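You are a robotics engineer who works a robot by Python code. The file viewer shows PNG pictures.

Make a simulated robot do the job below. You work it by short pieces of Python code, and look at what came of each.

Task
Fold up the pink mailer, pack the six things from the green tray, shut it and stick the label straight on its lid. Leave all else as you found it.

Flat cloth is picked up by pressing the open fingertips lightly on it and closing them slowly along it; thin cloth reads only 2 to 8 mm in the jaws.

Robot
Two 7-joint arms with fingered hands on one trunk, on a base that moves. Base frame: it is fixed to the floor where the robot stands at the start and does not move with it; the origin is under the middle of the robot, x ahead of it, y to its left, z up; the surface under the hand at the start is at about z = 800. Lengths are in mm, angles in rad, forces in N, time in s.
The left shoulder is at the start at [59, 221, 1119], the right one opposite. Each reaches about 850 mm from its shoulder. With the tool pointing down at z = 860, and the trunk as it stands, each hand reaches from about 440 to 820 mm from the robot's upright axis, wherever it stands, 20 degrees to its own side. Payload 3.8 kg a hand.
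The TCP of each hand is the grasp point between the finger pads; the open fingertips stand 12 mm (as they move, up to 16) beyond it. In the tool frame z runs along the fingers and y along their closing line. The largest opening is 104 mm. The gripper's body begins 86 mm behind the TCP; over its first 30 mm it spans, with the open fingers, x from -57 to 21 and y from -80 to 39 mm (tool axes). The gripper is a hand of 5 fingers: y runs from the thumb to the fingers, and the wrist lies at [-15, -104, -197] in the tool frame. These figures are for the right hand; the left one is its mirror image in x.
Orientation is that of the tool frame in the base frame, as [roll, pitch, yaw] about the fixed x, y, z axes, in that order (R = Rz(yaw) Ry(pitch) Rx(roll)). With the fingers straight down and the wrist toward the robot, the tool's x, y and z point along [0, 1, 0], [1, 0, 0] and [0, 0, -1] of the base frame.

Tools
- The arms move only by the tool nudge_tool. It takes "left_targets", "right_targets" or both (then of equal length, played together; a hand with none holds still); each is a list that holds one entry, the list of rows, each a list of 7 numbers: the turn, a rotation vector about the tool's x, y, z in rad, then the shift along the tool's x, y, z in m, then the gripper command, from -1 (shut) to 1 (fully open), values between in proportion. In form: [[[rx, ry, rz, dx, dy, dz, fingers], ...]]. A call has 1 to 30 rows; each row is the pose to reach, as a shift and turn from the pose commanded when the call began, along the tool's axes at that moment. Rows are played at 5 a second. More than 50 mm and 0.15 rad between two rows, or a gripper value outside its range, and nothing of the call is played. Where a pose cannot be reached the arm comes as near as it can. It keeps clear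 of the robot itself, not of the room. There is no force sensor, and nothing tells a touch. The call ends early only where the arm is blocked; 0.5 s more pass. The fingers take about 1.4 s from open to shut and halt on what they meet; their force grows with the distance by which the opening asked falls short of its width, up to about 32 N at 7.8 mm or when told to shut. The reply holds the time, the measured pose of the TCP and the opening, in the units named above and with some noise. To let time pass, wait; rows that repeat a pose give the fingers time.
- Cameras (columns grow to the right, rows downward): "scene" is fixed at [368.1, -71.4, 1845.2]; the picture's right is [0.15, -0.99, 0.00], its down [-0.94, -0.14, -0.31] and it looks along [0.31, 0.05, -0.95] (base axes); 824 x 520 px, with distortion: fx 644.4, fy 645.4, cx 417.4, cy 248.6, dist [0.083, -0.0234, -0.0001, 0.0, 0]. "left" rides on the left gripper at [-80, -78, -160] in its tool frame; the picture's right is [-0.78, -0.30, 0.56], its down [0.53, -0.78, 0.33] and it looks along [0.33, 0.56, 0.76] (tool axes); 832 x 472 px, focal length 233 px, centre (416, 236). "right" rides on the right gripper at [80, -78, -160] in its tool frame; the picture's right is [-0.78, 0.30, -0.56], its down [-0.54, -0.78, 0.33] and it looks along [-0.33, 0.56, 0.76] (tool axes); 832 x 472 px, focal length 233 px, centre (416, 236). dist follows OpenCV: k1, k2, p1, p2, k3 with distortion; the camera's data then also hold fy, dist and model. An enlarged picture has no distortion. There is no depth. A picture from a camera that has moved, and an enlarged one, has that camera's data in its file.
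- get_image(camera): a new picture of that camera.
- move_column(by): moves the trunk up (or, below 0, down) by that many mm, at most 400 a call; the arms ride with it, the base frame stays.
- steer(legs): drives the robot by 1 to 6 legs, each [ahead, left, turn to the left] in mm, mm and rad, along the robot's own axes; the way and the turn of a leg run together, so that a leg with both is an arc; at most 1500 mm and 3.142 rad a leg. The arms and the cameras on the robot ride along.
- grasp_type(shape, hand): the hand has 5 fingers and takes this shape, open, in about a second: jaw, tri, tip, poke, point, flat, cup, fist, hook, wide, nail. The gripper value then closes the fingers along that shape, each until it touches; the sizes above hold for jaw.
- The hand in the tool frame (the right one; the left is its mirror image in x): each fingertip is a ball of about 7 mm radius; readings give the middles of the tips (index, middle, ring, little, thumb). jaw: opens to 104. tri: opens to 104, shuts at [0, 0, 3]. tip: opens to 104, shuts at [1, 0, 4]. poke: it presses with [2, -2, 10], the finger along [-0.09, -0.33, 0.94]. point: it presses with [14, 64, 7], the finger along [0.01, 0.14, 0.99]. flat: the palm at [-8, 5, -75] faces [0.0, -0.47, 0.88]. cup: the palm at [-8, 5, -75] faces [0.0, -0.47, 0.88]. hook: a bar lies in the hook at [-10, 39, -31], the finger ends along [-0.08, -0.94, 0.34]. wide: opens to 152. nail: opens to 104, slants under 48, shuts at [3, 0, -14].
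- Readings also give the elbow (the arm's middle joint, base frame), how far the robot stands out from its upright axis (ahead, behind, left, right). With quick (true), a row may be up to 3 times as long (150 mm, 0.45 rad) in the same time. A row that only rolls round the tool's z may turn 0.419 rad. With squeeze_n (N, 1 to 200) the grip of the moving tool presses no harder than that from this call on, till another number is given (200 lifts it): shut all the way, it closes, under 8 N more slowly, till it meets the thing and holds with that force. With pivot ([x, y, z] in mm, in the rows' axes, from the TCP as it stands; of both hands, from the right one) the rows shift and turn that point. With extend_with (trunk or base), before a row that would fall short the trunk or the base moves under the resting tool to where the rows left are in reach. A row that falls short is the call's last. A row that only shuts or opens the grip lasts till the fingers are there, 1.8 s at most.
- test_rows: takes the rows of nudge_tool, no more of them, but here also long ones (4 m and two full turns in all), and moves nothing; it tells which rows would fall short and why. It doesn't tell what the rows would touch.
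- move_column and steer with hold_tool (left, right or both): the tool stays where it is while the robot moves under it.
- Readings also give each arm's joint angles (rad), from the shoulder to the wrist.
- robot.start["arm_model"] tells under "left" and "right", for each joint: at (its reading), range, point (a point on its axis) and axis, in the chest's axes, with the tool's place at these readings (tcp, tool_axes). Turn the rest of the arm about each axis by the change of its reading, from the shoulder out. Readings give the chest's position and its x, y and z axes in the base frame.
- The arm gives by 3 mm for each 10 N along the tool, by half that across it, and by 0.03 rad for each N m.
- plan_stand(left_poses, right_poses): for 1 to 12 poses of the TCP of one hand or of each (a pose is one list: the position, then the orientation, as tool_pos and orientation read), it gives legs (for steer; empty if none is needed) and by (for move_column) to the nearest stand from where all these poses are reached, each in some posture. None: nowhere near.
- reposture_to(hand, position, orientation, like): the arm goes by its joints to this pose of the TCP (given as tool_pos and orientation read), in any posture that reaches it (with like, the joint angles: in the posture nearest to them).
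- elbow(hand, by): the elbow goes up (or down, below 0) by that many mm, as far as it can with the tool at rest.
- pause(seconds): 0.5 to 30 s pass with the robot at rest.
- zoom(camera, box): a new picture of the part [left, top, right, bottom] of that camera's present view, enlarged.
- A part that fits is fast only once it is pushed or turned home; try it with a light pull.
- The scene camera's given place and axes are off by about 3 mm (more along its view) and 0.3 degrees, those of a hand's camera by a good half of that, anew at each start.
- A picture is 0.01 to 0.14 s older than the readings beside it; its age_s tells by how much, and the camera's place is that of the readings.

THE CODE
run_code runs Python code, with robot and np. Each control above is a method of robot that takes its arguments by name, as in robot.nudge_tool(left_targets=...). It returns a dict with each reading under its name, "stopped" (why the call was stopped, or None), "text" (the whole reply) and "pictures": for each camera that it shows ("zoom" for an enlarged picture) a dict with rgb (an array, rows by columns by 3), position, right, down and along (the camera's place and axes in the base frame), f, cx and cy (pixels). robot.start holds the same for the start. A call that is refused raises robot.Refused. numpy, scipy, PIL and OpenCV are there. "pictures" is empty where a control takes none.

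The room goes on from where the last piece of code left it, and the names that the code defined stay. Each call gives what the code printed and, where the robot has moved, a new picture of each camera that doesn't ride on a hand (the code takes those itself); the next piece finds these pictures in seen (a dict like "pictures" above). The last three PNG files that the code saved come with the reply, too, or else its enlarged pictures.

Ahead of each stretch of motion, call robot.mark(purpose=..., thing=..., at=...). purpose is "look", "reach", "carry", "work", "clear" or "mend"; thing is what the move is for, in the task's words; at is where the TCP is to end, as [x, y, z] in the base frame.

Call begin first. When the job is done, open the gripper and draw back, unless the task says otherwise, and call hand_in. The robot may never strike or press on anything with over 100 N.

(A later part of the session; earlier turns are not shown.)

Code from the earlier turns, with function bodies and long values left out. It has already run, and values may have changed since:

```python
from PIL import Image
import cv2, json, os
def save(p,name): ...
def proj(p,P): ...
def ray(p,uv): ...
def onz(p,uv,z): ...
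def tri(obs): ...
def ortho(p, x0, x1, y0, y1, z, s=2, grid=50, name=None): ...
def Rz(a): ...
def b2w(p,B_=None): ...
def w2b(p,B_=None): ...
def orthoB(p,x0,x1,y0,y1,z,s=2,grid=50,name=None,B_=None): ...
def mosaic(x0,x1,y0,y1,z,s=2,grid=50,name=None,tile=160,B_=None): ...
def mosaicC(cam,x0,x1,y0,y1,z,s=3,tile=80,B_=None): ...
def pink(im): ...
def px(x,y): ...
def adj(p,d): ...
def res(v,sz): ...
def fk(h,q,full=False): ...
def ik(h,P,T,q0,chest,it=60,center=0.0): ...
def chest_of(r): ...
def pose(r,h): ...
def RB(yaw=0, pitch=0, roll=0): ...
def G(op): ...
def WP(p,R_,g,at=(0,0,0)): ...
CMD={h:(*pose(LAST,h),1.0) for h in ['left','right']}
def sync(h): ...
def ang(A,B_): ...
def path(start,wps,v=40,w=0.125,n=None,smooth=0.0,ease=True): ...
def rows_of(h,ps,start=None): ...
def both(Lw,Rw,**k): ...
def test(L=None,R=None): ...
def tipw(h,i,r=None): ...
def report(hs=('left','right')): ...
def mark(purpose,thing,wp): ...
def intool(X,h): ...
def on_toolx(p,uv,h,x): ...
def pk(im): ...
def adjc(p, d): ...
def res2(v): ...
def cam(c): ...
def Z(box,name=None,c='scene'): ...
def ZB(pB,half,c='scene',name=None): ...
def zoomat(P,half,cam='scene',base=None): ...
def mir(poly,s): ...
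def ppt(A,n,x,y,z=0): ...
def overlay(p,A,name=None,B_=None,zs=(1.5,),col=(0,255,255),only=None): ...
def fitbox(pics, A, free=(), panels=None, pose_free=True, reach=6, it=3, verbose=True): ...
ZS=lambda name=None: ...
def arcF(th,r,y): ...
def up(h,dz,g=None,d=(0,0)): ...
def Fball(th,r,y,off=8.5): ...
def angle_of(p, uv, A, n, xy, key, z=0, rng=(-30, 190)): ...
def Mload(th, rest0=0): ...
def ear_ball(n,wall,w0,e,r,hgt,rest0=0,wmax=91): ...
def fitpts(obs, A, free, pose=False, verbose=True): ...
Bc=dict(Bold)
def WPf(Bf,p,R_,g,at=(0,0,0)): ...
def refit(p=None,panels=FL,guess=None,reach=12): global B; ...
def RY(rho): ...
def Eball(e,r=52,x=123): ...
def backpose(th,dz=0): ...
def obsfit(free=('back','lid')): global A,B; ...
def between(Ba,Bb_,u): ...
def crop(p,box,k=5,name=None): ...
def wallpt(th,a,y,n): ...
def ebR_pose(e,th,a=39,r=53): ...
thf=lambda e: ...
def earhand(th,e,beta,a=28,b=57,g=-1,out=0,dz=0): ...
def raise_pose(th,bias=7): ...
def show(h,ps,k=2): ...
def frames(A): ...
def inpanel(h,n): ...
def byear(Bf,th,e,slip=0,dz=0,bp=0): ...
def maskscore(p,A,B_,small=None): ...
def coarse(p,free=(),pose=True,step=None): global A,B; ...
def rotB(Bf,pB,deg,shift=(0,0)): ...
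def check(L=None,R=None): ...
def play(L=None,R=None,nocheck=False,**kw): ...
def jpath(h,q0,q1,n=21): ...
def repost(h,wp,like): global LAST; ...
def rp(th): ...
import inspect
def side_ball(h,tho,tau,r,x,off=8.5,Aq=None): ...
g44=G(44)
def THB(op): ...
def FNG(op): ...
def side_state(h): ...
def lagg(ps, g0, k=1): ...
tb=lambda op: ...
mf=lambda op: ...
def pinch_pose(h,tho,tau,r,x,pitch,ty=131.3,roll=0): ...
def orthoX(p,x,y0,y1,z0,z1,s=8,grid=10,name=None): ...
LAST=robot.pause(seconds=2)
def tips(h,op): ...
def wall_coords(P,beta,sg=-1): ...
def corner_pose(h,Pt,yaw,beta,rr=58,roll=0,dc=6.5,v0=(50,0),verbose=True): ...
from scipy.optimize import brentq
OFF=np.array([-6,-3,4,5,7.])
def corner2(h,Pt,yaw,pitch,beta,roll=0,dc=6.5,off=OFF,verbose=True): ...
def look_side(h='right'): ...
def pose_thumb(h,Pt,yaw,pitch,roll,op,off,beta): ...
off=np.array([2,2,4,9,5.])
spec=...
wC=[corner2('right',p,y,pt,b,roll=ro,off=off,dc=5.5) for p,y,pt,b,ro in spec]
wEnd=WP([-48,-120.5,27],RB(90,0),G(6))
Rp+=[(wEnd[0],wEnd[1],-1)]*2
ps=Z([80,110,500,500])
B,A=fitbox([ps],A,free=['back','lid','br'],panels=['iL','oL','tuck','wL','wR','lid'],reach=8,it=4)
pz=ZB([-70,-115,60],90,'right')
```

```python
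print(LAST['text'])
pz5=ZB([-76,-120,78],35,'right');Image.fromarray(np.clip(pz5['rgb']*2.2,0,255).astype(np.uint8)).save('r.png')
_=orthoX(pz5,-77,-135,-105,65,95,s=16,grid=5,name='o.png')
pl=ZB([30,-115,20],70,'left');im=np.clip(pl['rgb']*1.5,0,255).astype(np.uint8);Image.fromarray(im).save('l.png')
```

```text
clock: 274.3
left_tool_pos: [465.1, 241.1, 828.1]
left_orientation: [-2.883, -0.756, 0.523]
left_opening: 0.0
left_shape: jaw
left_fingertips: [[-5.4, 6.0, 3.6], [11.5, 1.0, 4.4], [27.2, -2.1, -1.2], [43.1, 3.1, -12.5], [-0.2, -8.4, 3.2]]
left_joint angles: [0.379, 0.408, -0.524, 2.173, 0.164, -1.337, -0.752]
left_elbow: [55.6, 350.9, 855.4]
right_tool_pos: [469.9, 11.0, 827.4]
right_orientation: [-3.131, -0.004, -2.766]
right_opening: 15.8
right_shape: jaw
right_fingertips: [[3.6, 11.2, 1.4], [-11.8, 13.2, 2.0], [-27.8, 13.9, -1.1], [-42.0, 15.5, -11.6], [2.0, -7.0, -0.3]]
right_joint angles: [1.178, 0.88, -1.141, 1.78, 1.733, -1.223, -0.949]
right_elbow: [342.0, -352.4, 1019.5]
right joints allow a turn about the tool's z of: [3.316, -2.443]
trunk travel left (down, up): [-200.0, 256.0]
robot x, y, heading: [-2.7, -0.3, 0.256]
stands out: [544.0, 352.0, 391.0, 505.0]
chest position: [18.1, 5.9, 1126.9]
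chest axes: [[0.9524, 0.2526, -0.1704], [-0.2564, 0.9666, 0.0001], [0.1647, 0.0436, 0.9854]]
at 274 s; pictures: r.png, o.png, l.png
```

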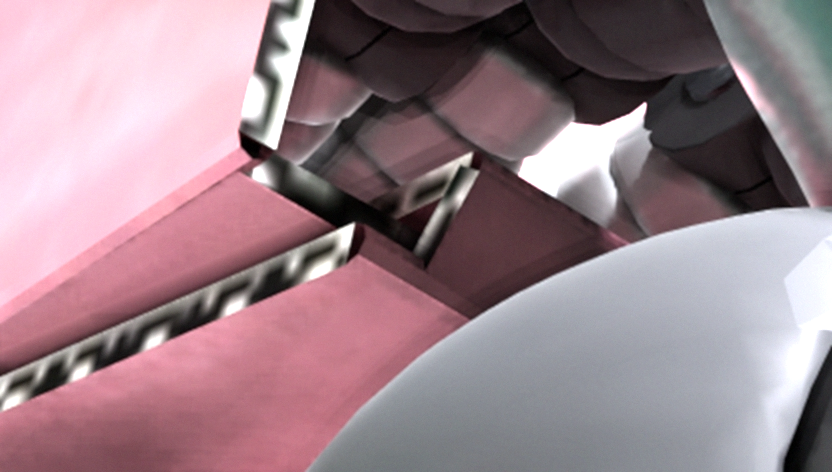

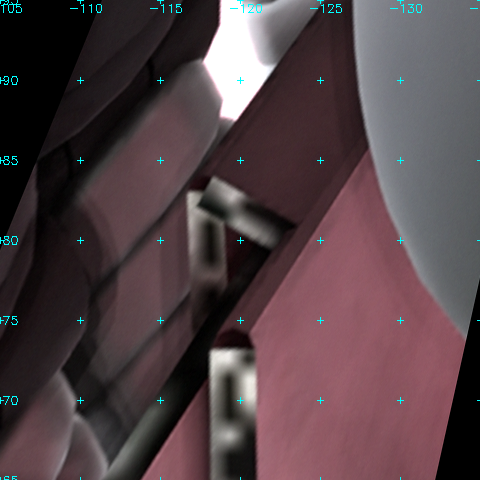

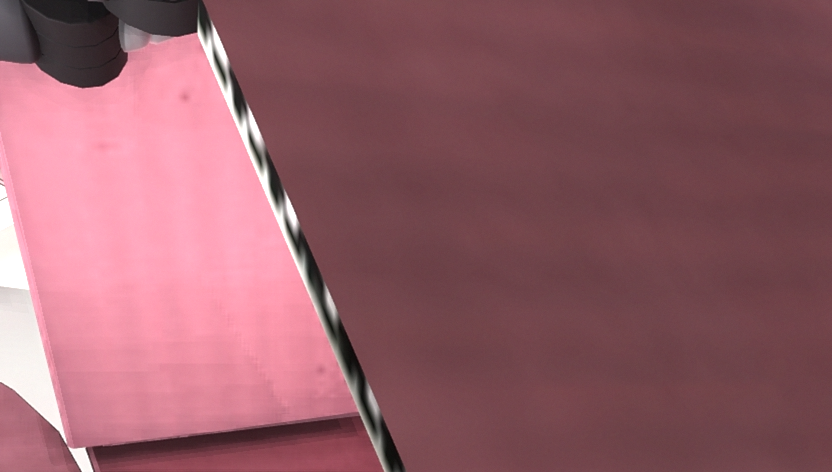

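```python
P,T=pose(LAST,'right')
w1=(np.r_[P[:2],CMD['right'][0][2]-2],CMD['right'][1],-1);w2=(w1[0]+[0,0,-10],w1[1],-1)
mark('work','pink mailer: right inner wall pressed down',w2)
r=play(R=path(CMD['right'],[w1,w2],v=2.5));report(['left'])
print(LAST['right_fingertips'],[k for k in r.keys()])
pz5=ZB([-76,-120,78],35,'right')
_=orthoX(pz5,-77,-135,-105,65,95,s=16,grid=5,name='o.png')
pl=ZB([45,-115,20],60,'left');im=np.clip(pl['rgb']*1.5,0,255).astype(np.uint8);Image.fromarray(im).save('l.png')
```

```text
NOTE ["right joints allow a turn about the tool's z of: [3.316, -2.443]"]
right tcpB [ -68.7 -125.5   26.1] err [-0.  -1.4 11.1] rot [-0.  -0.6  0.2] open 15.8 
   index [6.3, 10.7, 1.7] [ -74.2 -114.4   24.3] thumb [3.0, -5.9, 0.6] [ -72.1 -131.2   25.5] 
   q [1.164, 0.888, -1.134, 1.782, 1.735, -1.211, -0.969] elbowB [-344.  -397.1  221.5]
left tcpB [26.4 86.  29.9] err [1.4 3.2 4.7] rot [ 0.4 -0.7  0.2] open 0.0 
   index [-5.4, 6.0, 3.6] [26.3 81.1 22.6] thumb [-1.1, -6.3, 3.5] [26.4 93.  27.8] 
   q [0.379, 0.41, -0.522, 2.171, 0.166, -1.335, -0.754] elbowB [-297.2  362.9   58.8]
[[6.3, 10.7, 1.7], [-11.8, 13.2, 2.0], [-28.4, 14.2, -1.1], [-42.0, 15.5, -11.6], [3.0, -5.9, 0.6]] ['stopped', 'text', 'clock', 'left_tool_pos', 'left_orientation', 'left_opening', 'left_shape', 'left_fingertips', 'left_joint angles', 'left_elbow', 'right_tool_pos', 'right_orientation', 'right_opening', 'right_shape', 'right_fingertips', 'right_joint angles', 'right_elbow', "right joints allow a turn about the tool's z of", 'trunk travel left (down, up)', 'robot x, y, heading', 'stands out', 'chest position', 'chest axes', 'pictures']
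at 276 s; pictures: scene, o.png, l.png
```

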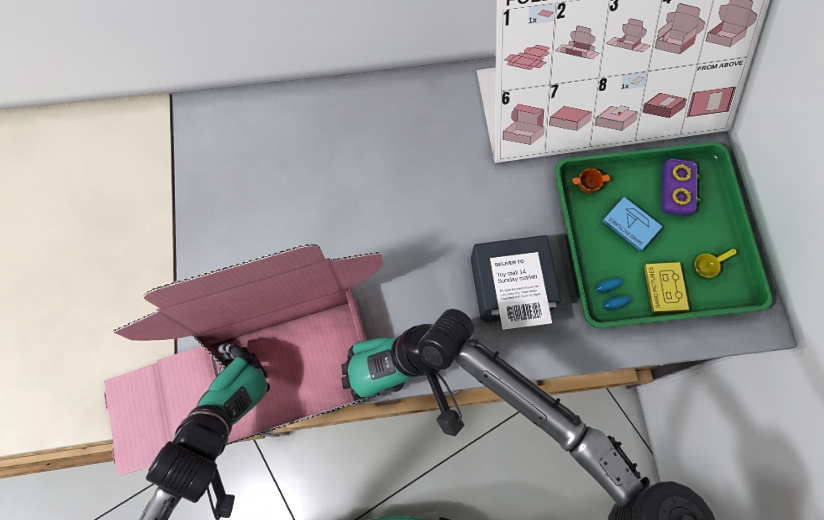

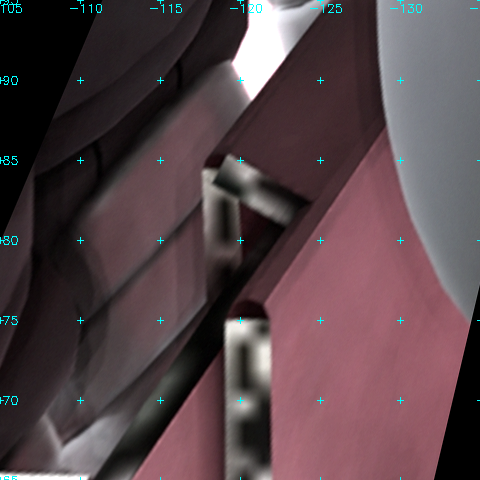

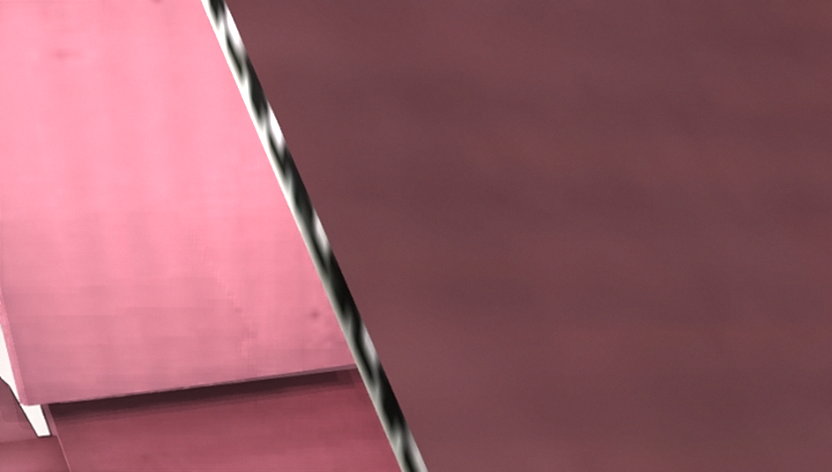

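```python
P,T=pose(LAST,'right')
midp=np.array([-11,11,3.]);M0=w2b(P+T@midp);print(M0)
def palm_pose(z,roll,x=-53,pitch=3): return WP([x,-114.0,z],RB(89,pitch,roll),-1,midp)
wP=[palm_pose(25,6,-56),palm_pose(24,14,-54),palm_pose(22,22,-52),palm_pose(14,22,-52)]
show('right',wP,1)
for w in wP: print([w2b(w[0]+w[1]@t).round(0) for t in np.array(LAST['right_fingertips'])],'palm',w2b(w[0]+w[1]@[-35,4,-76]).round(0))
check(R=path(CMD['right'],wP,v=4,w=0.07))
```

```text
[ -56.9 -115.4   23.2]
[ -66.8 -125.    28.6] wrist [ -33.2 -240.   217.4] elb [-330.3 -382.3  216. ] cam [-131.2 -210.6  191.7] [1.19, 0.81, -1.13, 1.63, 1.86, -1.33, -1.06] 0.0
[ -64.1 -125.1   29. ] wrist [  -3.8 -240.2  211. ] elb [-308.4 -365.5  215.1] cam [-104.6 -211.4  199.3] [1.23, 0.72, -1.15, 1.47, 1.91, -1.45, -1.04] 0.0
[ -61.3 -125.2   28.3] wrist [  24.6 -240.2  199.8] elb [-287.1 -345.6  214.7] cam [ -77.  -212.1  202.3] [1.26, 0.63, -1.18, 1.3, 1.96, -1.57, -1.03] 0.0
[ -61.3 -125.2   20.3] wrist [  24.6 -240.2  191.8] elb [-287.3 -344.3  212. ] cam [ -77.  -212.1  194.3] [1.25, 0.62, -1.18, 1.29, 1.95, -1.56, -1.04] 0.1
[array([ -73., -114.,   28.]), array([ -55., -112.,   26.]), array([ -38., -111.,   27.]), array([ -24., -111.,   36.]), array([ -70., -131.,   28.])] palm [ -24. -126.  101.]
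[array([ -70., -114.,   29.]), array([ -53., -112.,   25.]), array([ -36., -111.,   24.]), array([ -20., -110.,   31.]), array([ -67., -131.,   29.])] palm [ -12. -125.   94.]
[array([ -68., -114.,   30.]), array([ -51., -112.,   23.]), array([ -34., -111.,   19.]), array([ -18., -110.,   24.]), array([ -64., -131.,   29.])] palm [  -0. -125.   86.]
[array([ -68., -114.,   22.]), array([ -51., -112.,   15.]), array([ -34., -111.,   11.]), array([ -18., -110.,   16.]), array([ -64., -131.,   21.])] palm [  -0. -125.   78.]
at 276 s; pictures: scene
```

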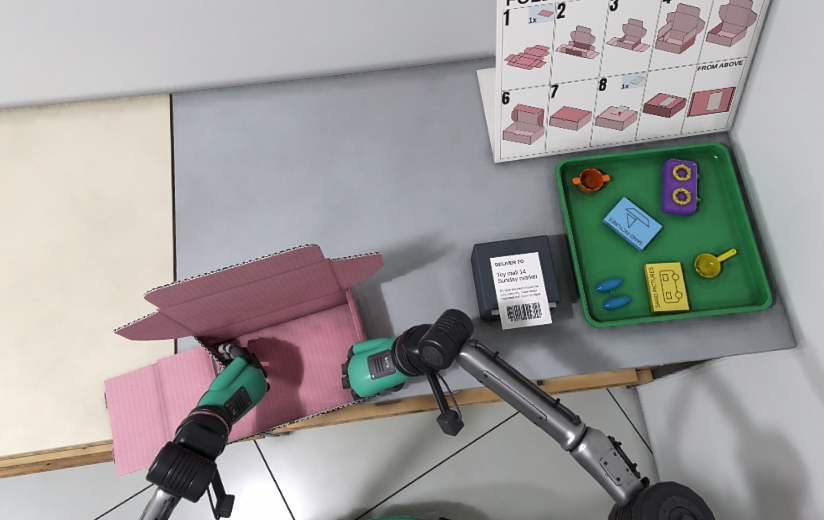

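```python
wP=[palm_pose(19,6,-56),palm_pose(19,14,-54),palm_pose(17,22,-52)]
mark('work','pink mailer: right inner wall pressed down',wP[-1])
r=play(R=path(CMD['right'],wP,v=4,w=0.07),squeeze_n=14);report(['left'])
print(LAST['right_fingertips'],[w2b(tipw('right',i)).round(1) for i in range(5)])
ps=Z([80,110,500,500])
B,A=fitbox([ps],A,free=['back','lid','br'],panels=['iL','oL','tuck','wL','wR','lid'],reach=8,it=4)
pz5=ZB([-50,-120,70],110,'right');Image.fromarray(np.clip(pz5['rgb']*1.8,0,255).astype(np.uint8)).save('r.png')
pl=ZB([10,-115,70],90,'left');im=np.clip(pl['rgb']*1.5,0,255).astype(np.uint8);Image.fromarray(im).save('l.png')
```

```text
NOTE ["right joints allow a turn about the tool's z of: [4.189, -1.047]"]
right tcpB [ -63.  -125.3   27.1] err [-1.7 -0.1  3.8] rot [-0.3 -1.5  0.3] open 12.8 
   index [6.4, 10.7, 2.4] [ -69.7 -114.6   27.6] thumb [3.1, -8.1, 1.3] [ -66.4 -133.4   26.6] 
   q [1.262, 0.653, -1.185, 1.351, 1.958, -1.543, -1.03] elbowB [-287.3 -354.6  211.6]
left tcpB [24.7 86.3 29.8] err [-0.3  3.5  4.6] rot [ 0.4 -0.7  0.2] open 0.0 
   index [-5.4, 6.0, 3.6] [24.5 81.4 22.5] thumb [-1.1, -6.3, 3.5] [24.6 93.3 27.7] 
   q [0.38, 0.408, -0.524, 2.175, 0.166, -1.34, -0.752] elbowB [-297.9  361.7   60.6]
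[[6.4, 10.7, 2.4], [-10.9, 12.1, 3.1], [-28.1, 14.4, -0.7], [-42.3, 13.3, -12.5], [3.1, -8.1, 1.3]] [array([ -69.7, -114.6,   27.6]), array([ -53.7, -113. ,   21. ]), array([ -36.2, -110.8,   18.6]), array([ -18.8, -112.4,   24.6]), array([ -66.4, -133.4,   26.6])]
shift in B [ 0.1 -1.5  0. ] angle 26.55 {'back': np.float64(89.7), 'lid': np.float64(-0.8), 'br': np.float64(-0.3)} n 174 med 0.2
at 278 s; pictures: scene, r.png, l.png
```

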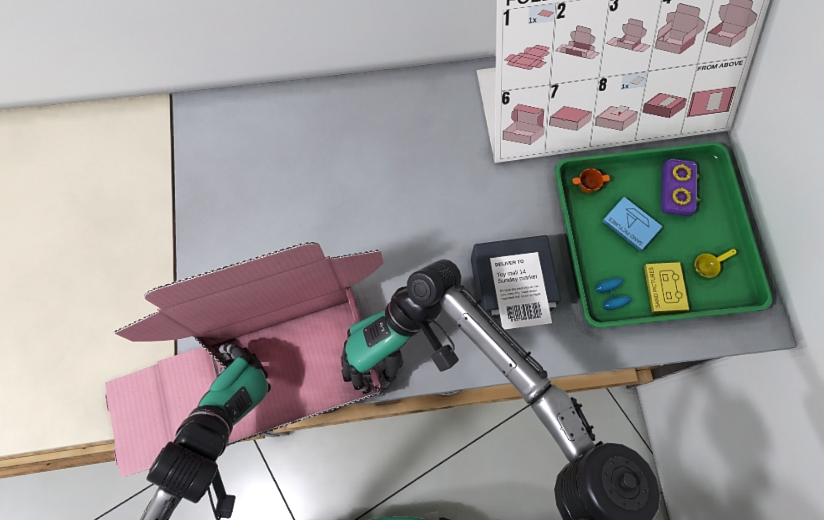

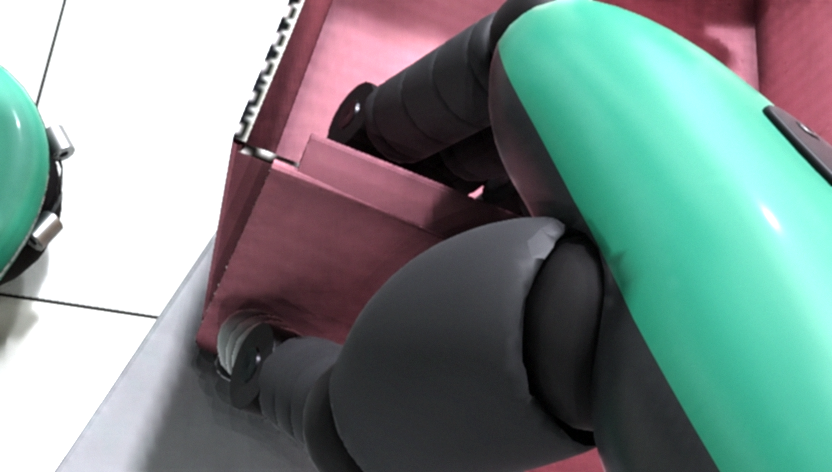

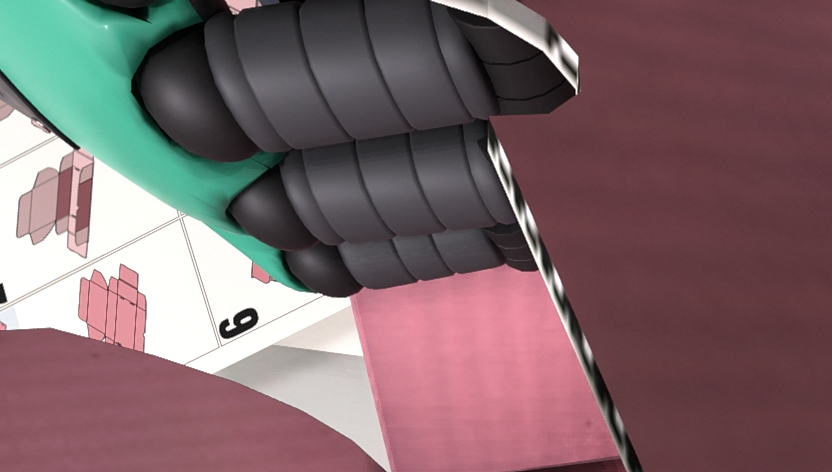

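```python
def topview(name=None):
    p=ZB([-76,-121,80],25,'right');a=np.clip(p['rgb']*1.8,0,255).astype(np.uint8)
    q=ZB([70,-118,80],25,'left');b=np.clip(q['rgb']*1.5,0,255).astype(np.uint8)
    im=np.hstack([cv2.resize(a,(520,295)),cv2.resize(b,(520,295))]);return im,p,q
im0,p0,q0=topview()
w=up('right',-15)
mark('work','pink mailer: right inner wall pressed down',w)
r=play(R=path(CMD['right'],[w],v=3.5));report(['left'])
print(LAST['right_fingertips'],[w2b(tipw('right',i)).round(1) for i in range(5)])
im1,p1,q1=topview()
Image.fromarray(np.vstack([im0,im1])).save('cmp.png')
```

```text
NOTE ["right joints allow a turn about the tool's z of: [4.189, -0.873]"]
right tcpB [ -61.7 -123.5   21.1] err [ 1.1 -0.6 12.8] rot [-0.2 -3.3  0.7] open 12.8 
   index [5.4, 9.9, 3.4] [ -67.8 -113.5   20.1] thumb [5.4, -8.8, 1.8] [ -67.5 -132.2   20.7] 
   q [1.253, 0.649, -1.182, 1.347, 1.941, -1.527, -1.056] elbowB [-294.1 -347.8  209.5]
left tcpB [26.5 88.2 30.5] err [0.6 4.1 5.3] rot [ 0.4 -0.7  0.2] open 0.0 
   index [-5.4, 6.0, 3.6] [26.3 83.3 23.2] thumb [-1.1, -6.3, 3.5] [26.5 95.2 28.4] 
   q [0.379, 0.408, -0.524, 2.173, 0.168, -1.337, -0.754] elbowB [-293.7  366.7   60.6]
[[5.4, 9.9, 3.4], [-11.5, 10.6, 3.5], [-28.1, 14.4, -0.7], [-42.6, 11.0, -11.6], [5.4, -8.8, 1.8]] [array([ -67.8, -113.5,   20.1]), array([ -51.8, -112.7,   14.6]), array([ -34.7, -109.1,   13.5]), array([ -17.5, -113. ,   19. ]), array([ -67.5, -132.2,   20.7])]
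at 280 s; pictures: scene, cmp.png
```

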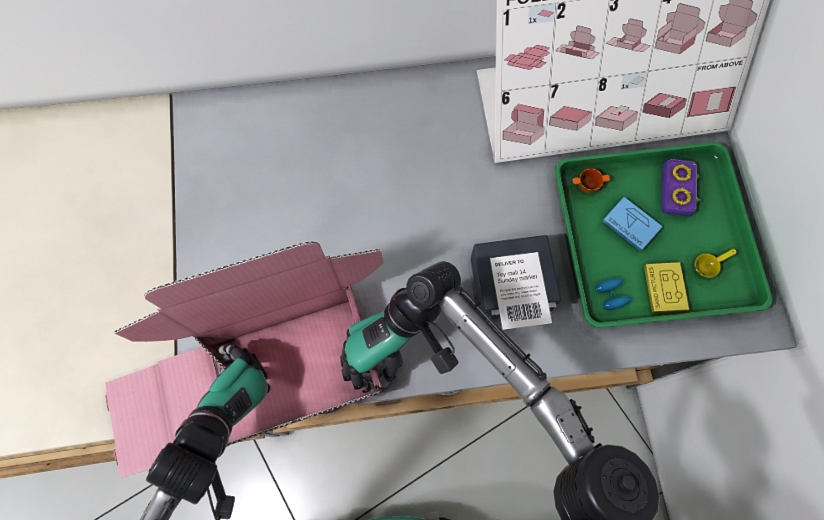

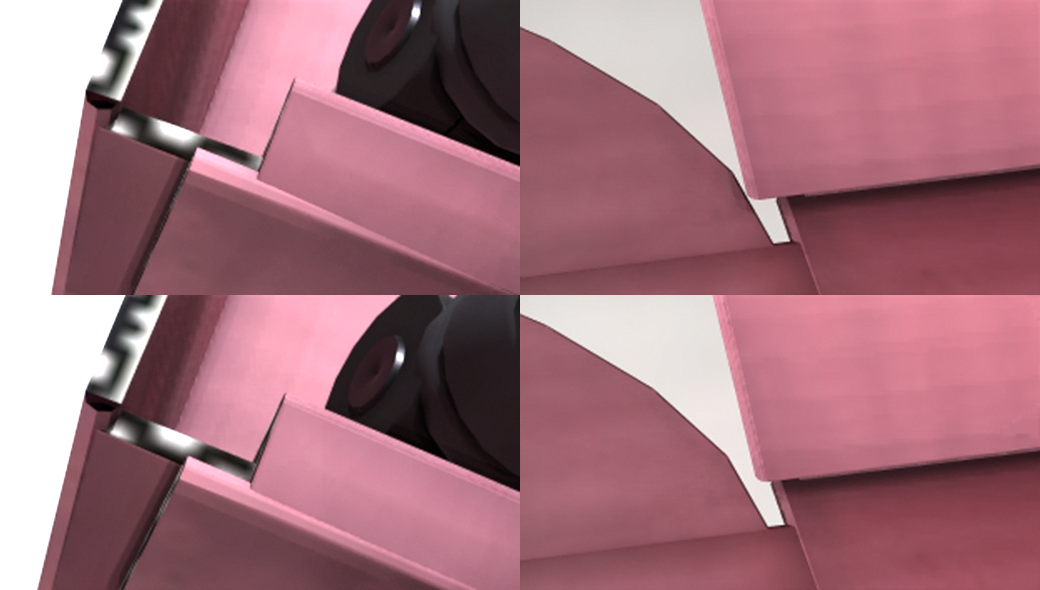

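```python
w=up('right',-8)
mark('work','pink mailer: right inner wall pressed down',w)
r=play(R=path(CMD['right'],[w],v=3));report(['left'])
print(r['text'])
print(LAST['right_fingertips'],[w2b(tipw('right',i)).round(1) for i in range(5)])
im2,p2,q2=topview()
Image.fromarray(np.vstack([im1,im2])).save('cmp.png')
```

```text
NOTE ["right joints allow a turn about the tool's z of: [4.189, -0.873]"]
right tcpB [ -60.  -123.    19.4] err [ 2.8 -0.  19.1] rot [-0.1 -4.5  0.9] open 12.7 
   index [6.0, 10.4, 2.3] [ -66.3 -112.5   19.6] thumb [4.7, -10.1, 1.5] [ -65.  -133.    18.9] 
   q [1.246, 0.653, -1.178, 1.354, 1.93, -1.513, -1.07] elbowB [-292.7 -347.6  210.7]
left tcpB [26.3 88.6 30.8] err [0.3 4.5 5.6] rot [ 0.3 -0.8  0.1] open 0.0 
   index [-5.4, 6.0, 3.6] [26.1 83.7 23.5] thumb [-1.1, -6.3, 3.5] [26.3 95.6 28.7] 
   q [0.379, 0.41, -0.524, 2.171, 0.168, -1.337, -0.754] elbowB [-293.7  366.7   60.6]
clock: 281.0
left_tool_pos: [462.2, 242.3, 830.8]
left_orientation: [-2.887, -0.757, 0.521]
left_opening: 0.0
left_shape: jaw
left_fingertips: [[-5.4, 6.0, 3.6], [9.8, 2.7, 4.4], [25.6, -2.0, -1.2], [43.1, 3.1, -12.5], [-1.1, -6.3, 3.5]]
left_joint angles: [0.379, 0.41, -0.524, 2.171, 0.168, -1.337, -0.754]
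left_elbow: [51.7, 348.1, 860.6]
right_tool_pos: [479.6, 14.5, 819.4]
right_orientation: [3.087, -0.305, -2.672]
right_opening: 12.7
right_shape: jaw
right_fingertips: [[6.0, 10.4, 2.3], [-11.4, 11.7, 2.0], [-28.1, 14.4, -0.7], [-42.6, 11.0, -11.6], [4.7, -10.1, 1.5]]
right_joint angles: [1.246, 0.653, -1.178, 1.354, 1.93, -1.513, -1.07]
right_elbow: [371.8, -290.5, 1010.7]
right joints allow a turn about the tool's z of: [4.189, -0.873]
trunk travel left (down, up): [-200.0, 256.0]
robot x, y, heading: [-2.7, -0.3, 0.256]
stands out: [620.0, 352.0, 391.0, 453.0]
chest position: [14.8, 4.4, 1127.2]
chest axes: [[0.953, 0.2525, -0.1675], [-0.2563, 0.9666, -0.0009], [0.1617, 0.0438, 0.9859]]
[[6.0, 10.4, 2.3], [-11.4, 11.7, 2.0], [-28.1, 14.4, -0.7], [-42.6, 11.0, -11.6], [4.7, -10.1, 1.5]] [array([ -66.3, -112.5,   19.6]), array([ -49.6, -111.1,   14.7]), array([ -32.8, -108.4,   12.4]), array([ -15.8, -112.3,   18.2]), array([ -65. , -133. ,   18.9])]
at 281 s; pictures: scene, cmp.png
```

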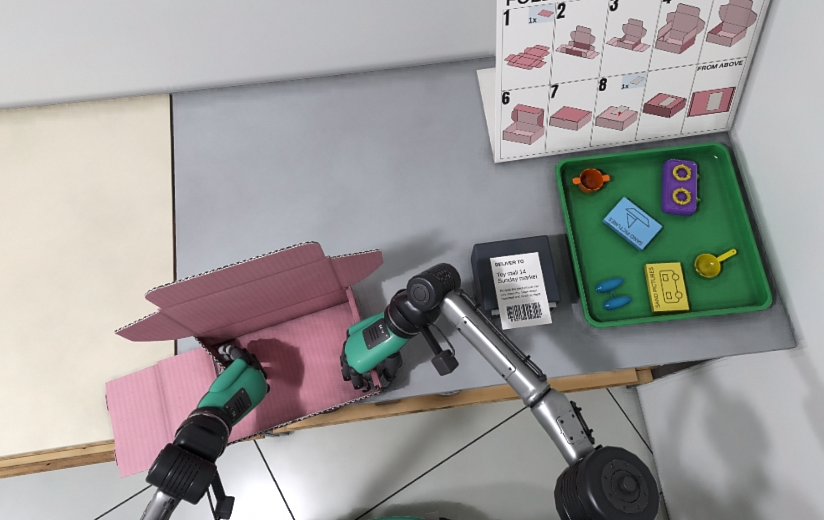

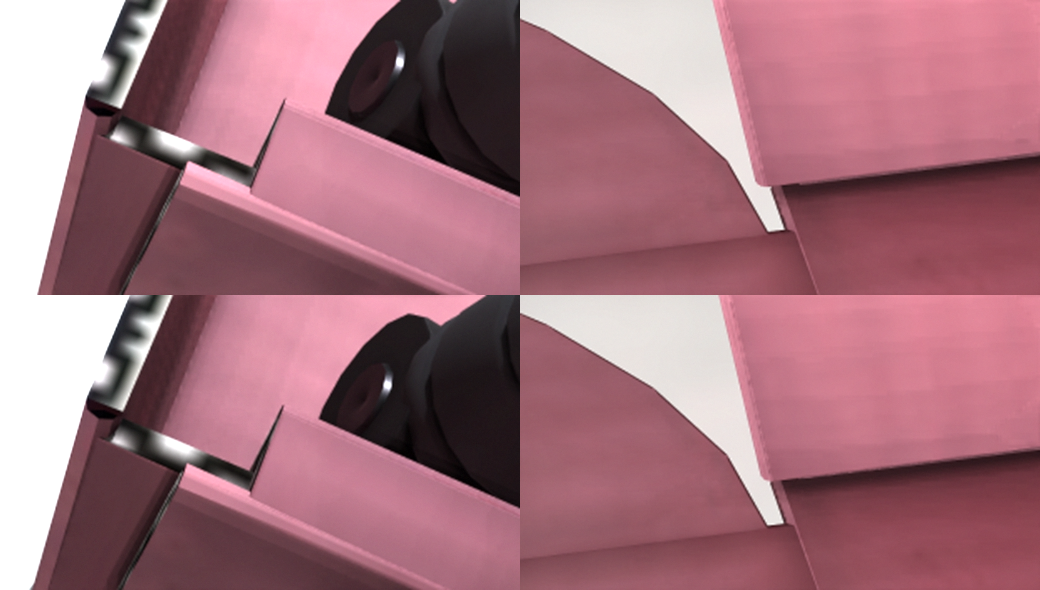

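```python
q=ZB([76,-118,80],14,'left');im=np.clip(q['rgb']*1.5,0,255).astype(np.uint8)
for e,col in ((0,(0,255,0)),(15,(0,255,255)),(30,(255,0,0))):
    Aq={**A,'oR':90,'sR':90-e,'iR':90+e,'back':89.7,'br':0}
    uv=proj(q,b2w(np.array([ppt(Aq,'iR',76.5,-208.2,-1.25),ppt(Aq,'iR',60,-208.2,-1.25)])))
    cv2.line(im,tuple(uv[0].astype(int)),tuple(uv[1].astype(int)),col,1)
for P_ in (ppt(Aq,'back',157.5,-120.8,1.25),ppt(Aq,'back',157.5,-112.7,1.25),ppt(Aq,'ebR',155.3,-120.8,1.25)):
    cv2.drawMarker(im,tuple(proj(q,b2w(P_)).astype(int)),(0,0,255),cv2.MARKER_CROSS,14,1)
Image.fromarray(im).save('l.png')
p6=look_side()
p7=ZB([-80,-118,80],22);im=orthoB(p7,-100,-60,-140,-95,80,s=14,grid=5,name='z.png')
```

```text
[[6.0, 10.4, 2.3], [-11.4, 11.7, 2.0], [-28.1, 14.4, -0.7], [-42.6, 11.0, -11.6], [4.7, -10.1, 1.5]] [array([ -66.3, -112.5,   19.6]), array([ -49.6, -111.1,   14.7]), array([ -32.8, -108.4,   12.4]), array([ -15.8, -112.3,   18.2]), array([ -65. , -133. ,   18.9])] 0
at 281 s; pictures: l.png, s.png, z.png
```

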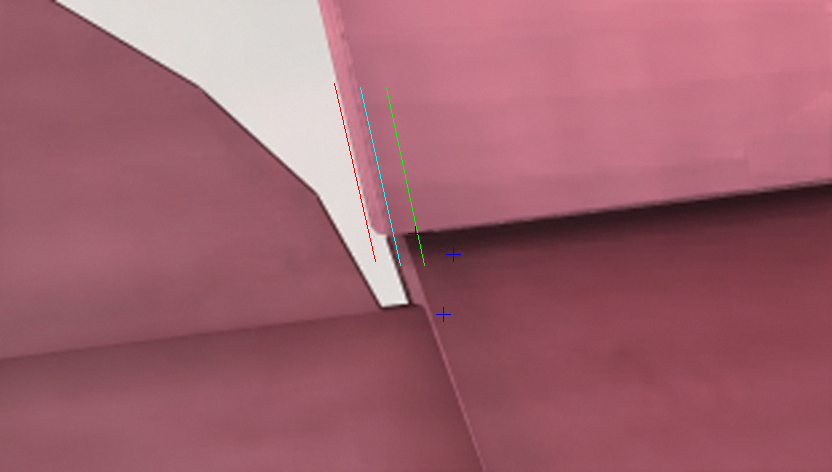

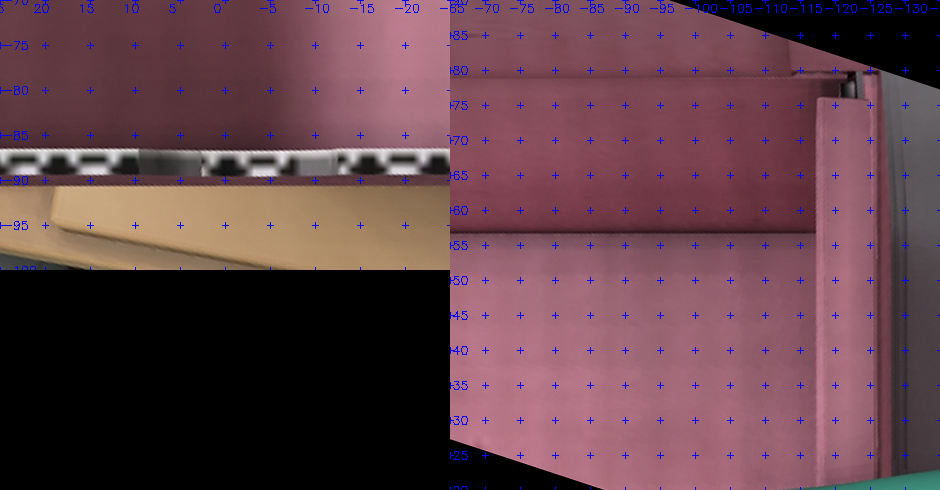

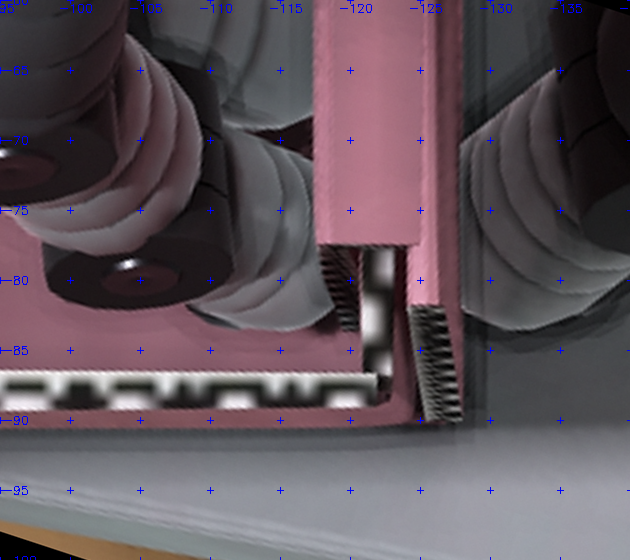

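```python
w0=up('right',20)
w1=WP([-45,-120.5,36],RB(90,2,8),G(26));w2=WP([-25,-120.5,38],RB(90,0,0),G(26))
w0=(w0[0],w0[1],G(10))
mark('work','pink mailer: right inner wall, check that it holds',w1)
Rp=path(CMD['right'],[w0],v=7)
Rp+=[(w0[0],w0[1],G(26))]
r=play(R=Rp,squeeze_n=200);report(['left'])
print(LAST['right_fingertips'],[w2b(tipw('right',i)).round(1) for i in range(5)])
im3,p3,q3=topview()
Image.fromarray(np.vstack([im2,im3])).save('cmp.png')
p6=look_side()
```

```text
NOTE ["right joints allow a turn about the tool's z of: [4.189, -0.873]"]
right tcpB [ -62.4 -123.4   24.4] err [ 0.4 -0.5  4.1] rot [-0.1 -1.6  0. ] open 26.1 
   index [6.0, 20.4, 3.4] [ -68.7 -102.8   24.3] thumb [0.2, -21.0, 3.0] [ -64.2 -144.2   20.6] 
   q [1.25, 0.646, -1.171, 1.342, 1.948, -1.543, -1.031] elbowB [-295.1 -346.3  207.7]
left tcpB [26.8 85.7 29.2] err [0.9 1.6 4. ] rot [ 0.2 -0.5  0.3] open 0.0 
   index [-5.4, 6.0, 3.6] [26.6 80.8 21.9] thumb [-1.1, -7.3, 2.0] [25.6 93.3 28.4] 
   q [0.379, 0.405, -0.525, 2.178, 0.162, -1.342, -0.747] elbowB [-292.6  365.1   57. ]
[[6.0, 20.4, 3.4], [-11.0, 19.9, 3.7], [-27.9, 19.3, 0.1], [-43.8, 21.6, -12.0], [0.2, -21.0, 3.0]] [array([ -68.7, -102.8,   24.3]), array([ -52.9, -103.4,   18.1]), array([ -35.8, -104.4,   15.6]), array([ -16.6, -102.9,   21.5]), array([ -64.2, -144.2,   20.6])]
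[[6.0, 20.4, 3.4], [-11.0, 19.9, 3.7], [-27.9, 19.3, 0.1], [-43.8, 21.6, -12.0], [0.2, -21.0, 3.0]] [array([ -68.7, -102.8,   24.3]), array([ -52.9, -103.4,   18.1]), array([ -35.8, -104.4,   15.6]), array([ -16.6, -102.9,   21.5]), array([ -64.2, -144.2,   20.6])] 26.0
at 283 s; pictures: scene, cmp.png, s.png
```

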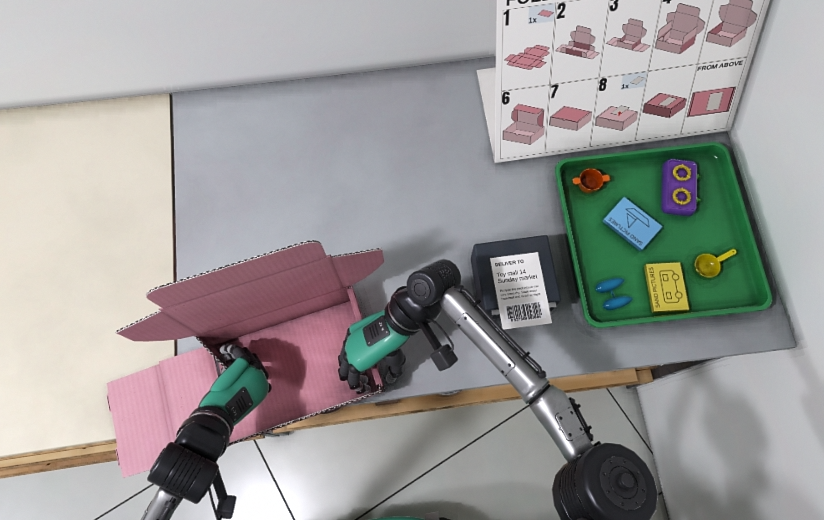

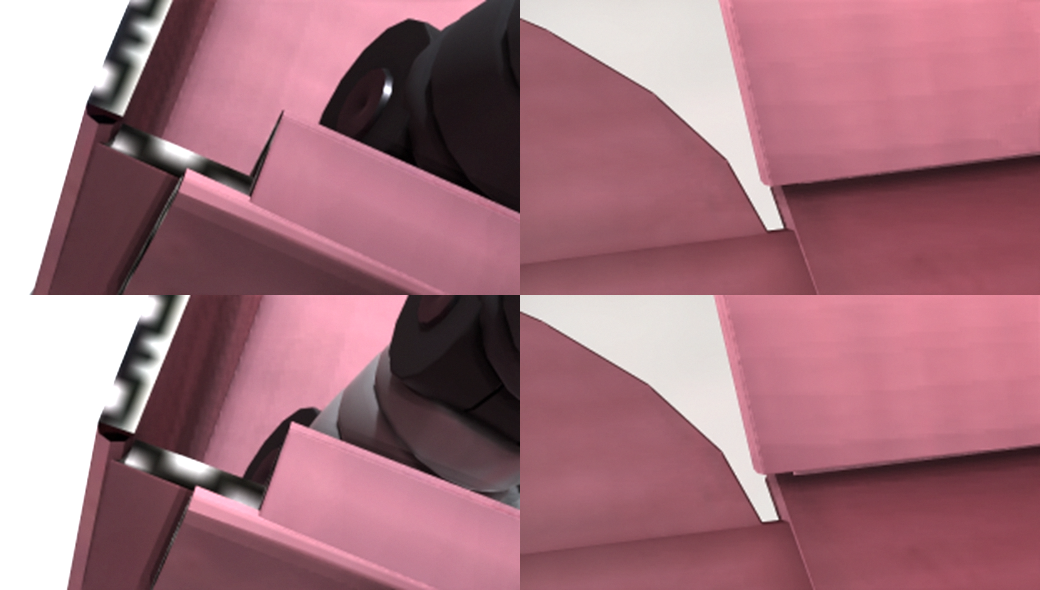

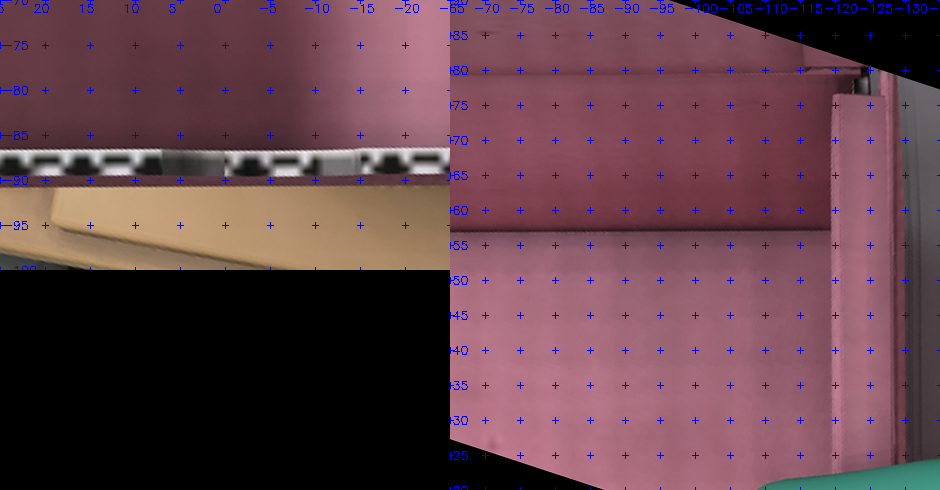

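```python
ps=Z([80,110,500,500])
B,A=fitbox([ps],A,free=['back','lid','br'],panels=['iL','oL','tuck','wL','wR','lid'],reach=8,it=4)
A.update(oR=90,sR=82,iR=98,front=83.6,efR=90,ebR=90)
print('Bc',Bc,np.degrees(Bc['a']))
inC=lambda p,Bf=None:w2b(b2w(p,Bf),Bc).round(1)
print('centre',inC([0,0,0]),'left corner',inC([-73.5,284.5,0]),'pinch',inC([26,87,0]),'front corners',inC([-80,123,0]),inC([-80,-123,0]))
Bt=rotB(B,[26,87],15.6-np.degrees(B['a']))
print('after',inC([0,0,0],Bt),inC([-73.5,284.5,0],Bt),inC([-80,123,0],Bt),inC([-80,-123,0],Bt))
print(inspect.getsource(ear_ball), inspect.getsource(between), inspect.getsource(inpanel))
print(inpanel('left','ebL'))
overlay(ps,A,'ov.png')
pl=cam('left');overlay(pl,A,'l.png',only=['efL','front','oL','iL'])
pz=ZB([30,100,40],60);save(pz,'z.png')
```

```text
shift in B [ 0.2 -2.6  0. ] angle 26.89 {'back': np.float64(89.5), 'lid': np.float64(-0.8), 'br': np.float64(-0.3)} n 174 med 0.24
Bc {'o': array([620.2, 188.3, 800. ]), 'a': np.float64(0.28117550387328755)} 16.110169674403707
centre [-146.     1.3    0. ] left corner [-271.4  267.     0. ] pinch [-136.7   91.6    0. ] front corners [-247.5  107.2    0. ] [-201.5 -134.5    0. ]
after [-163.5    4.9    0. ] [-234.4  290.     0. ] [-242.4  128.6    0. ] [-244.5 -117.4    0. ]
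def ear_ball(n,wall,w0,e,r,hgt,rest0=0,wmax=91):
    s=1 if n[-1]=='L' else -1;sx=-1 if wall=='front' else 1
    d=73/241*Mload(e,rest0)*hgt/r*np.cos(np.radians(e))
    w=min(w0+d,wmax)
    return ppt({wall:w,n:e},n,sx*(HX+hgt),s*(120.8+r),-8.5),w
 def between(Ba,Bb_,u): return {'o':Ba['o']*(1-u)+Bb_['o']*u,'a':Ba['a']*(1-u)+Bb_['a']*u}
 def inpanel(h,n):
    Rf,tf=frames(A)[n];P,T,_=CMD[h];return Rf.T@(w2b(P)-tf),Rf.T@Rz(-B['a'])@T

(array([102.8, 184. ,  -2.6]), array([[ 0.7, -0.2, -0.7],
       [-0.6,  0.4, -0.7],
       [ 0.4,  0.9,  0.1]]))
at 283 s; pictures: ov.png, l.png, z.png
```

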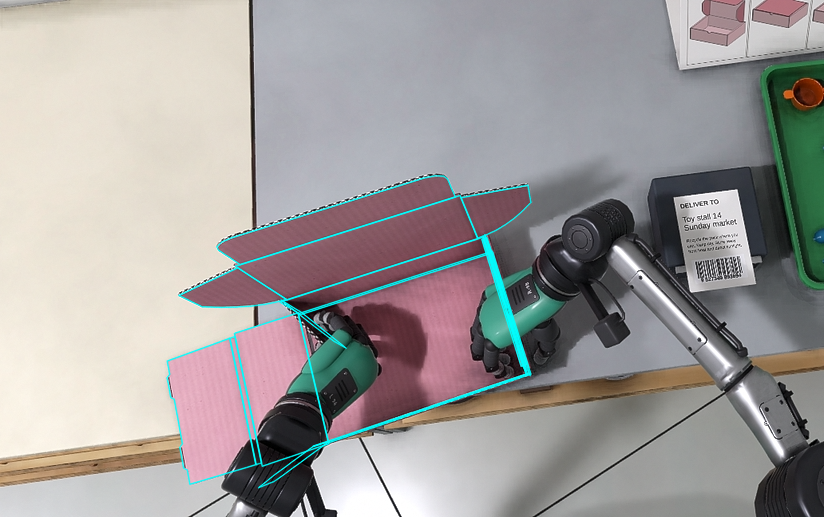

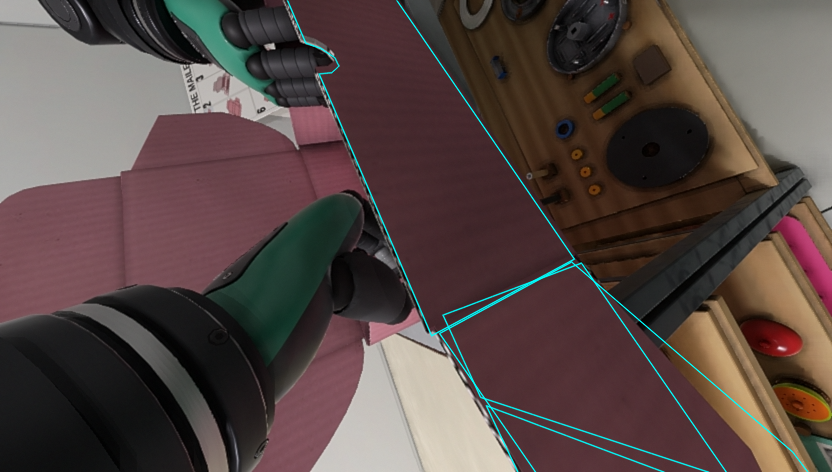

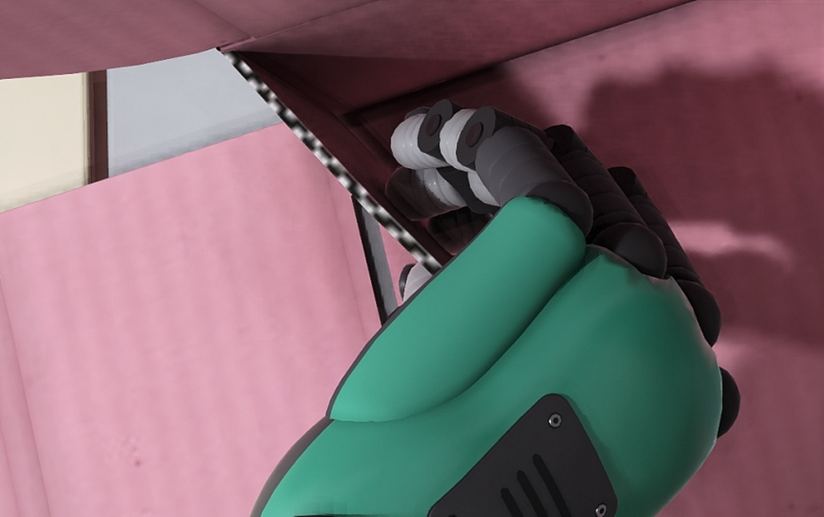

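```python
c=CMD['right'];ax=c[1][:,2]
wR=[(c[0]-ax*35,c[1],G(28)),WP([-35,-118,100],RB(85,0,10),G(30)),WP([-15,-85,112],RB(45,0,0),G(75)),WP([-8,-65,95],RB(20,0),1),WP([-8,-65,20],RB(20,0),1),WP([-8,-65,4],RB(20,0),1)]
Rp=path(c,wR,v=30,smooth=0.5);print(len(Rp));show('right',Rp,3)
IDX={'left':np.array([-5.8,6.9,3.7]),'right':np.array([5.8,6.9,3.7])}
def earB(e,w,r=56,z=50,off=9): return ppt({'back':w,'ebL':e},'ebL',79.3+z,120.8+r,-off)
def earF(e,w,r=56,z=48,off=9): return ppt({'front':w,'efL':e},'efL',-79.3-z,120.8+r,-off)
wB=[WP(earB(e,w),RB(yw,25),-1,IDX['left']) for e,w,yw in [(50,85,-22),(75,86,-22),(100,85,-24),(120,84,-27),(140,84,-30)]]
wF=[WP(earF(e,w),RB(yw,pt),-1,IDX['left']) for e,w,yw,pt in [(-25,84,-12,22),(10,87,-15,22),(45,87,-25,18),(80,86,-40,10),(110,84,-50,4),(138,84,-58,0)]]
print('back');show('left',wB,1);print('front');show('left',wF,1)
TL=lambda op:np.array([-0.2,-(op/2+7.7),3.0])
wH=[WP([-50,240,90],RB(-75,12),g44),WP([-44,299,12],RB(-85,30),g44,TL(44)),WP([-44,298,-14],RB(-85,30),g44,TL(44)),WP([-42,265,10],RB(-85,30),g44,TL(44))]
print('hook');show('left',wF+wH,1)
```

```text
17
[ -60.3 -120.5   28.9] wrist [  23.5 -236.9  200.6] elb [-290.3 -336.1  214. ] cam [ -77.6 -207.1  202.9] [1.27, 0.62, -1.17, 1.3, 1.96, -1.58, -1.03] 0.2
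[ -34.9 -116.4   97.7] wrist [   1.1 -225.1  289.9] elb [-297.5 -356.2  243.8] cam [ -95.3 -187.7  269. ] [1.37, 0.71, -1.13, 1.51, 1.88, -1.47, -0.88] 0.0
[-23.9 -99.8 106.6] wrist [ -43.1 -203.8  303.7] elb [-319.2 -375.3  250.1] cam [-118.2 -136.3  273.5] [1.37, 0.81, -1.14, 1.74, 1.68, -1.22, -0.46] 0.0
[-14.3 -82.7 109.7] wrist [ -81.5 -163.9  306.9] elb [-324.4 -380.8  256.8] cam [-125.8  -75.8  269.7] [1.4, 0.84, -1.21, 1.93, 1.33, -1.1, 0.09] 0.0
[ -8.5 -66.6  92.1] wrist [-100.7 -117.8  289.4] elb [-310.4 -368.6  249.2] cam [-110.   -19.7  252.1] [1.39, 0.78, -1.27, 2.0, 0.99, -1.18, 0.65] 0.0
[ -8.  -65.   13.3] wrist [-100.9 -114.7  210.5] elb [-317.7 -362.6  219.2] cam [-108.7  -16.5  173.3] [1.27, 0.76, -1.36, 1.94, 0.81, -1.05, 0.69] 0.0
[ -8. -65.   4.] wrist [-101.  -114.7  201.3] elb [-318.6 -361.6  215.7] cam [-108.7  -16.5  164. ] [1.25, 0.76, -1.37, 1.93, 0.8, -1.03, 0.69] 0.1
back
[ 41.6 172.   55. ] wrist [-118.   252.6  189.8] elb [-393.5  335.8   29.7] cam [-116.6  149.6  167. ] [0.03, 0.15, 0.02, 2.31, 0.26, -1.09, -0.07] 0.3
[ 26.1 152.3  55.4] wrist [-133.4  232.8  190.1] elb [-405.2  324.8   28.5] cam [-132.1  129.9  167.5] [0.0, 0.11, -0.04, 2.35, 0.17, -1.09, -0.04] 0.0
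[ 22.4 128.4  56.7] wrist [-134.2  214.5  191.3] elb [-400.9  316.7   27.5] cam [-136.5  111.6  168.7] [0.02, 0.09, -0.1, 2.34, 0.14, -1.1, -0.04] 0.0
[ 27.5 109.3  57.2] wrist [-124.3  203.5  191.8] elb [-387.3  313.8   27.1] cam [-132.1  100.8  169.2] [0.07, 0.1, -0.13, 2.3, 0.16, -1.1, -0.06] 0.0
[38.  92.6 56.1] wrist [-108.7  194.6  190.8] elb [-369.8  311.5   27.7] cam [-121.8   92.5  168.2] [0.13, 0.1, -0.15, 2.24, 0.21, -1.1, -0.08] 0.0
front
[-122.4  175.    46.8] wrist [-253.1  181.   122.9] elb [-497.3  394.6   66.5] cam [-268.4  124.3  165.9] [-0.38, 0.32, -0.4, 2.46, -0.59, -0.94, 0.67] 80.7
[-87.  185.1  50.3] wrist [-197.3  230.4  151.2] elb [-307.3  538.4  189.1] cam [-235.4  142.1  169.5] [0.24, 1.17, -0.74, 2.46, -0.17, -1.08, 1.32] 67.7
[-53.2 175.3  52.6] wrist [-160.4  256.5  197. ] elb [-279.7  555.4  266.6] cam [-199.   155.   180.6] [0.79, 1.4, -1.09, 2.46, 0.24, -0.86, 1.24] 29.8
[-31.2 148.6  55.6] wrist [-126.6  248.2  231.7] elb [-261.8  546.7  264.5] cam [-162.7  154.6  199.6] [0.95, 1.34, -1.08, 2.4, 0.72, -0.83, 0.76] 0.0
[-29.1 119.3  58.3] wrist [-93.6 219.5 247.8] elb [-227.   520.5  245.1] cam [-147.5  136.   212.4] [1.06, 1.18, -1.09, 2.28, 0.99, -0.94, 0.46] 0.1
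[-39.1  94.1  57.6] wrist [-81.8 190.7 254.8] elb [-202.4  496.4  233.6] cam [-148.3  117.9  217.6] [1.12, 1.06, -1.12, 2.21, 1.09, -1.04, 0.31] 0.0
hook
[-122.4  175.    46.8] wrist [-253.1  181.   122.9] elb [-497.3  394.6   66.5] cam [-268.4  124.3  165.9] [-0.38, 0.32, -0.4, 2.46, -0.59, -0.94, 0.67] 80.7
[-87.  185.1  50.3] wrist [-197.3  230.4  151.2] elb [-307.3  538.4  189.1] cam [-235.4  142.1  169.5] [0.24, 1.17, -0.74, 2.46, -0.17, -1.08, 1.32] 67.7
[-53.2 175.3  52.6] wrist [-160.4  256.5  197. ] elb [-279.7  555.4  266.6] cam [-199.   155.   180.6] [0.79, 1.4, -1.09, 2.46, 0.24, -0.86, 1.24] 29.8
[-31.2 148.6  55.6] wrist [-126.6  248.2  231.7] elb [-261.8  546.7  264.5] cam [-162.7  154.6  199.6] [0.95, 1.34, -1.08, 2.4, 0.72, -0.83, 0.76] 0.0
[-29.1 119.3  58.3] wrist [-93.6 219.5 247.8] elb [-227.   520.5  245.1] cam [-147.5  136.   212.4] [1.06, 1.18, -1.09, 2.28, 0.99, -0.94, 0.46] 0.1
[-39.1  94.1  57.6] wrist [-81.8 190.7 254.8] elb [-202.4  496.4  233.6] cam [-148.3  117.9  217.6] [1.12, 1.06, -1.12, 2.21, 1.09, -1.04, 0.31] 0.0
[-50. 240.  90.] wrist [-72.6 382.2 261.3] elb [-328.4  575.5  336.5] cam [-155.6  325.1  230.3] [1.01, 1.69, -1.06, 2.19, 2.19, -0.7, -0.96] 0.0
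[-41.7 274.9  29.4] wrist [-44.6 464.4 149.7] elb [-317.   572.5  299.8] cam [-134.2  414.9  129. ] [2.2, 1.62, -2.52, 1.84, 2.81, -0.91, -1.85] 1.3
[-41.7 273.9   3.4] wrist [-53.2 461.9 135.4] elb [-316.2  572.3  299.8] cam [-134.2  413.9  103. ] [2.15, 1.61, -2.52, 1.84, 2.81, -0.86, -1.9] 10.8
[-39.7 240.9  27.4] wrist [-48.2 430.  154.6] elb [-305.5  569.6  305.5] cam [-132.2  380.9  127. ] [2.19, 1.57, -2.52, 1.91, 2.81, -0.79, -1.82] 7.1
at 283 s; pictures: none, as the robot has not moved
```

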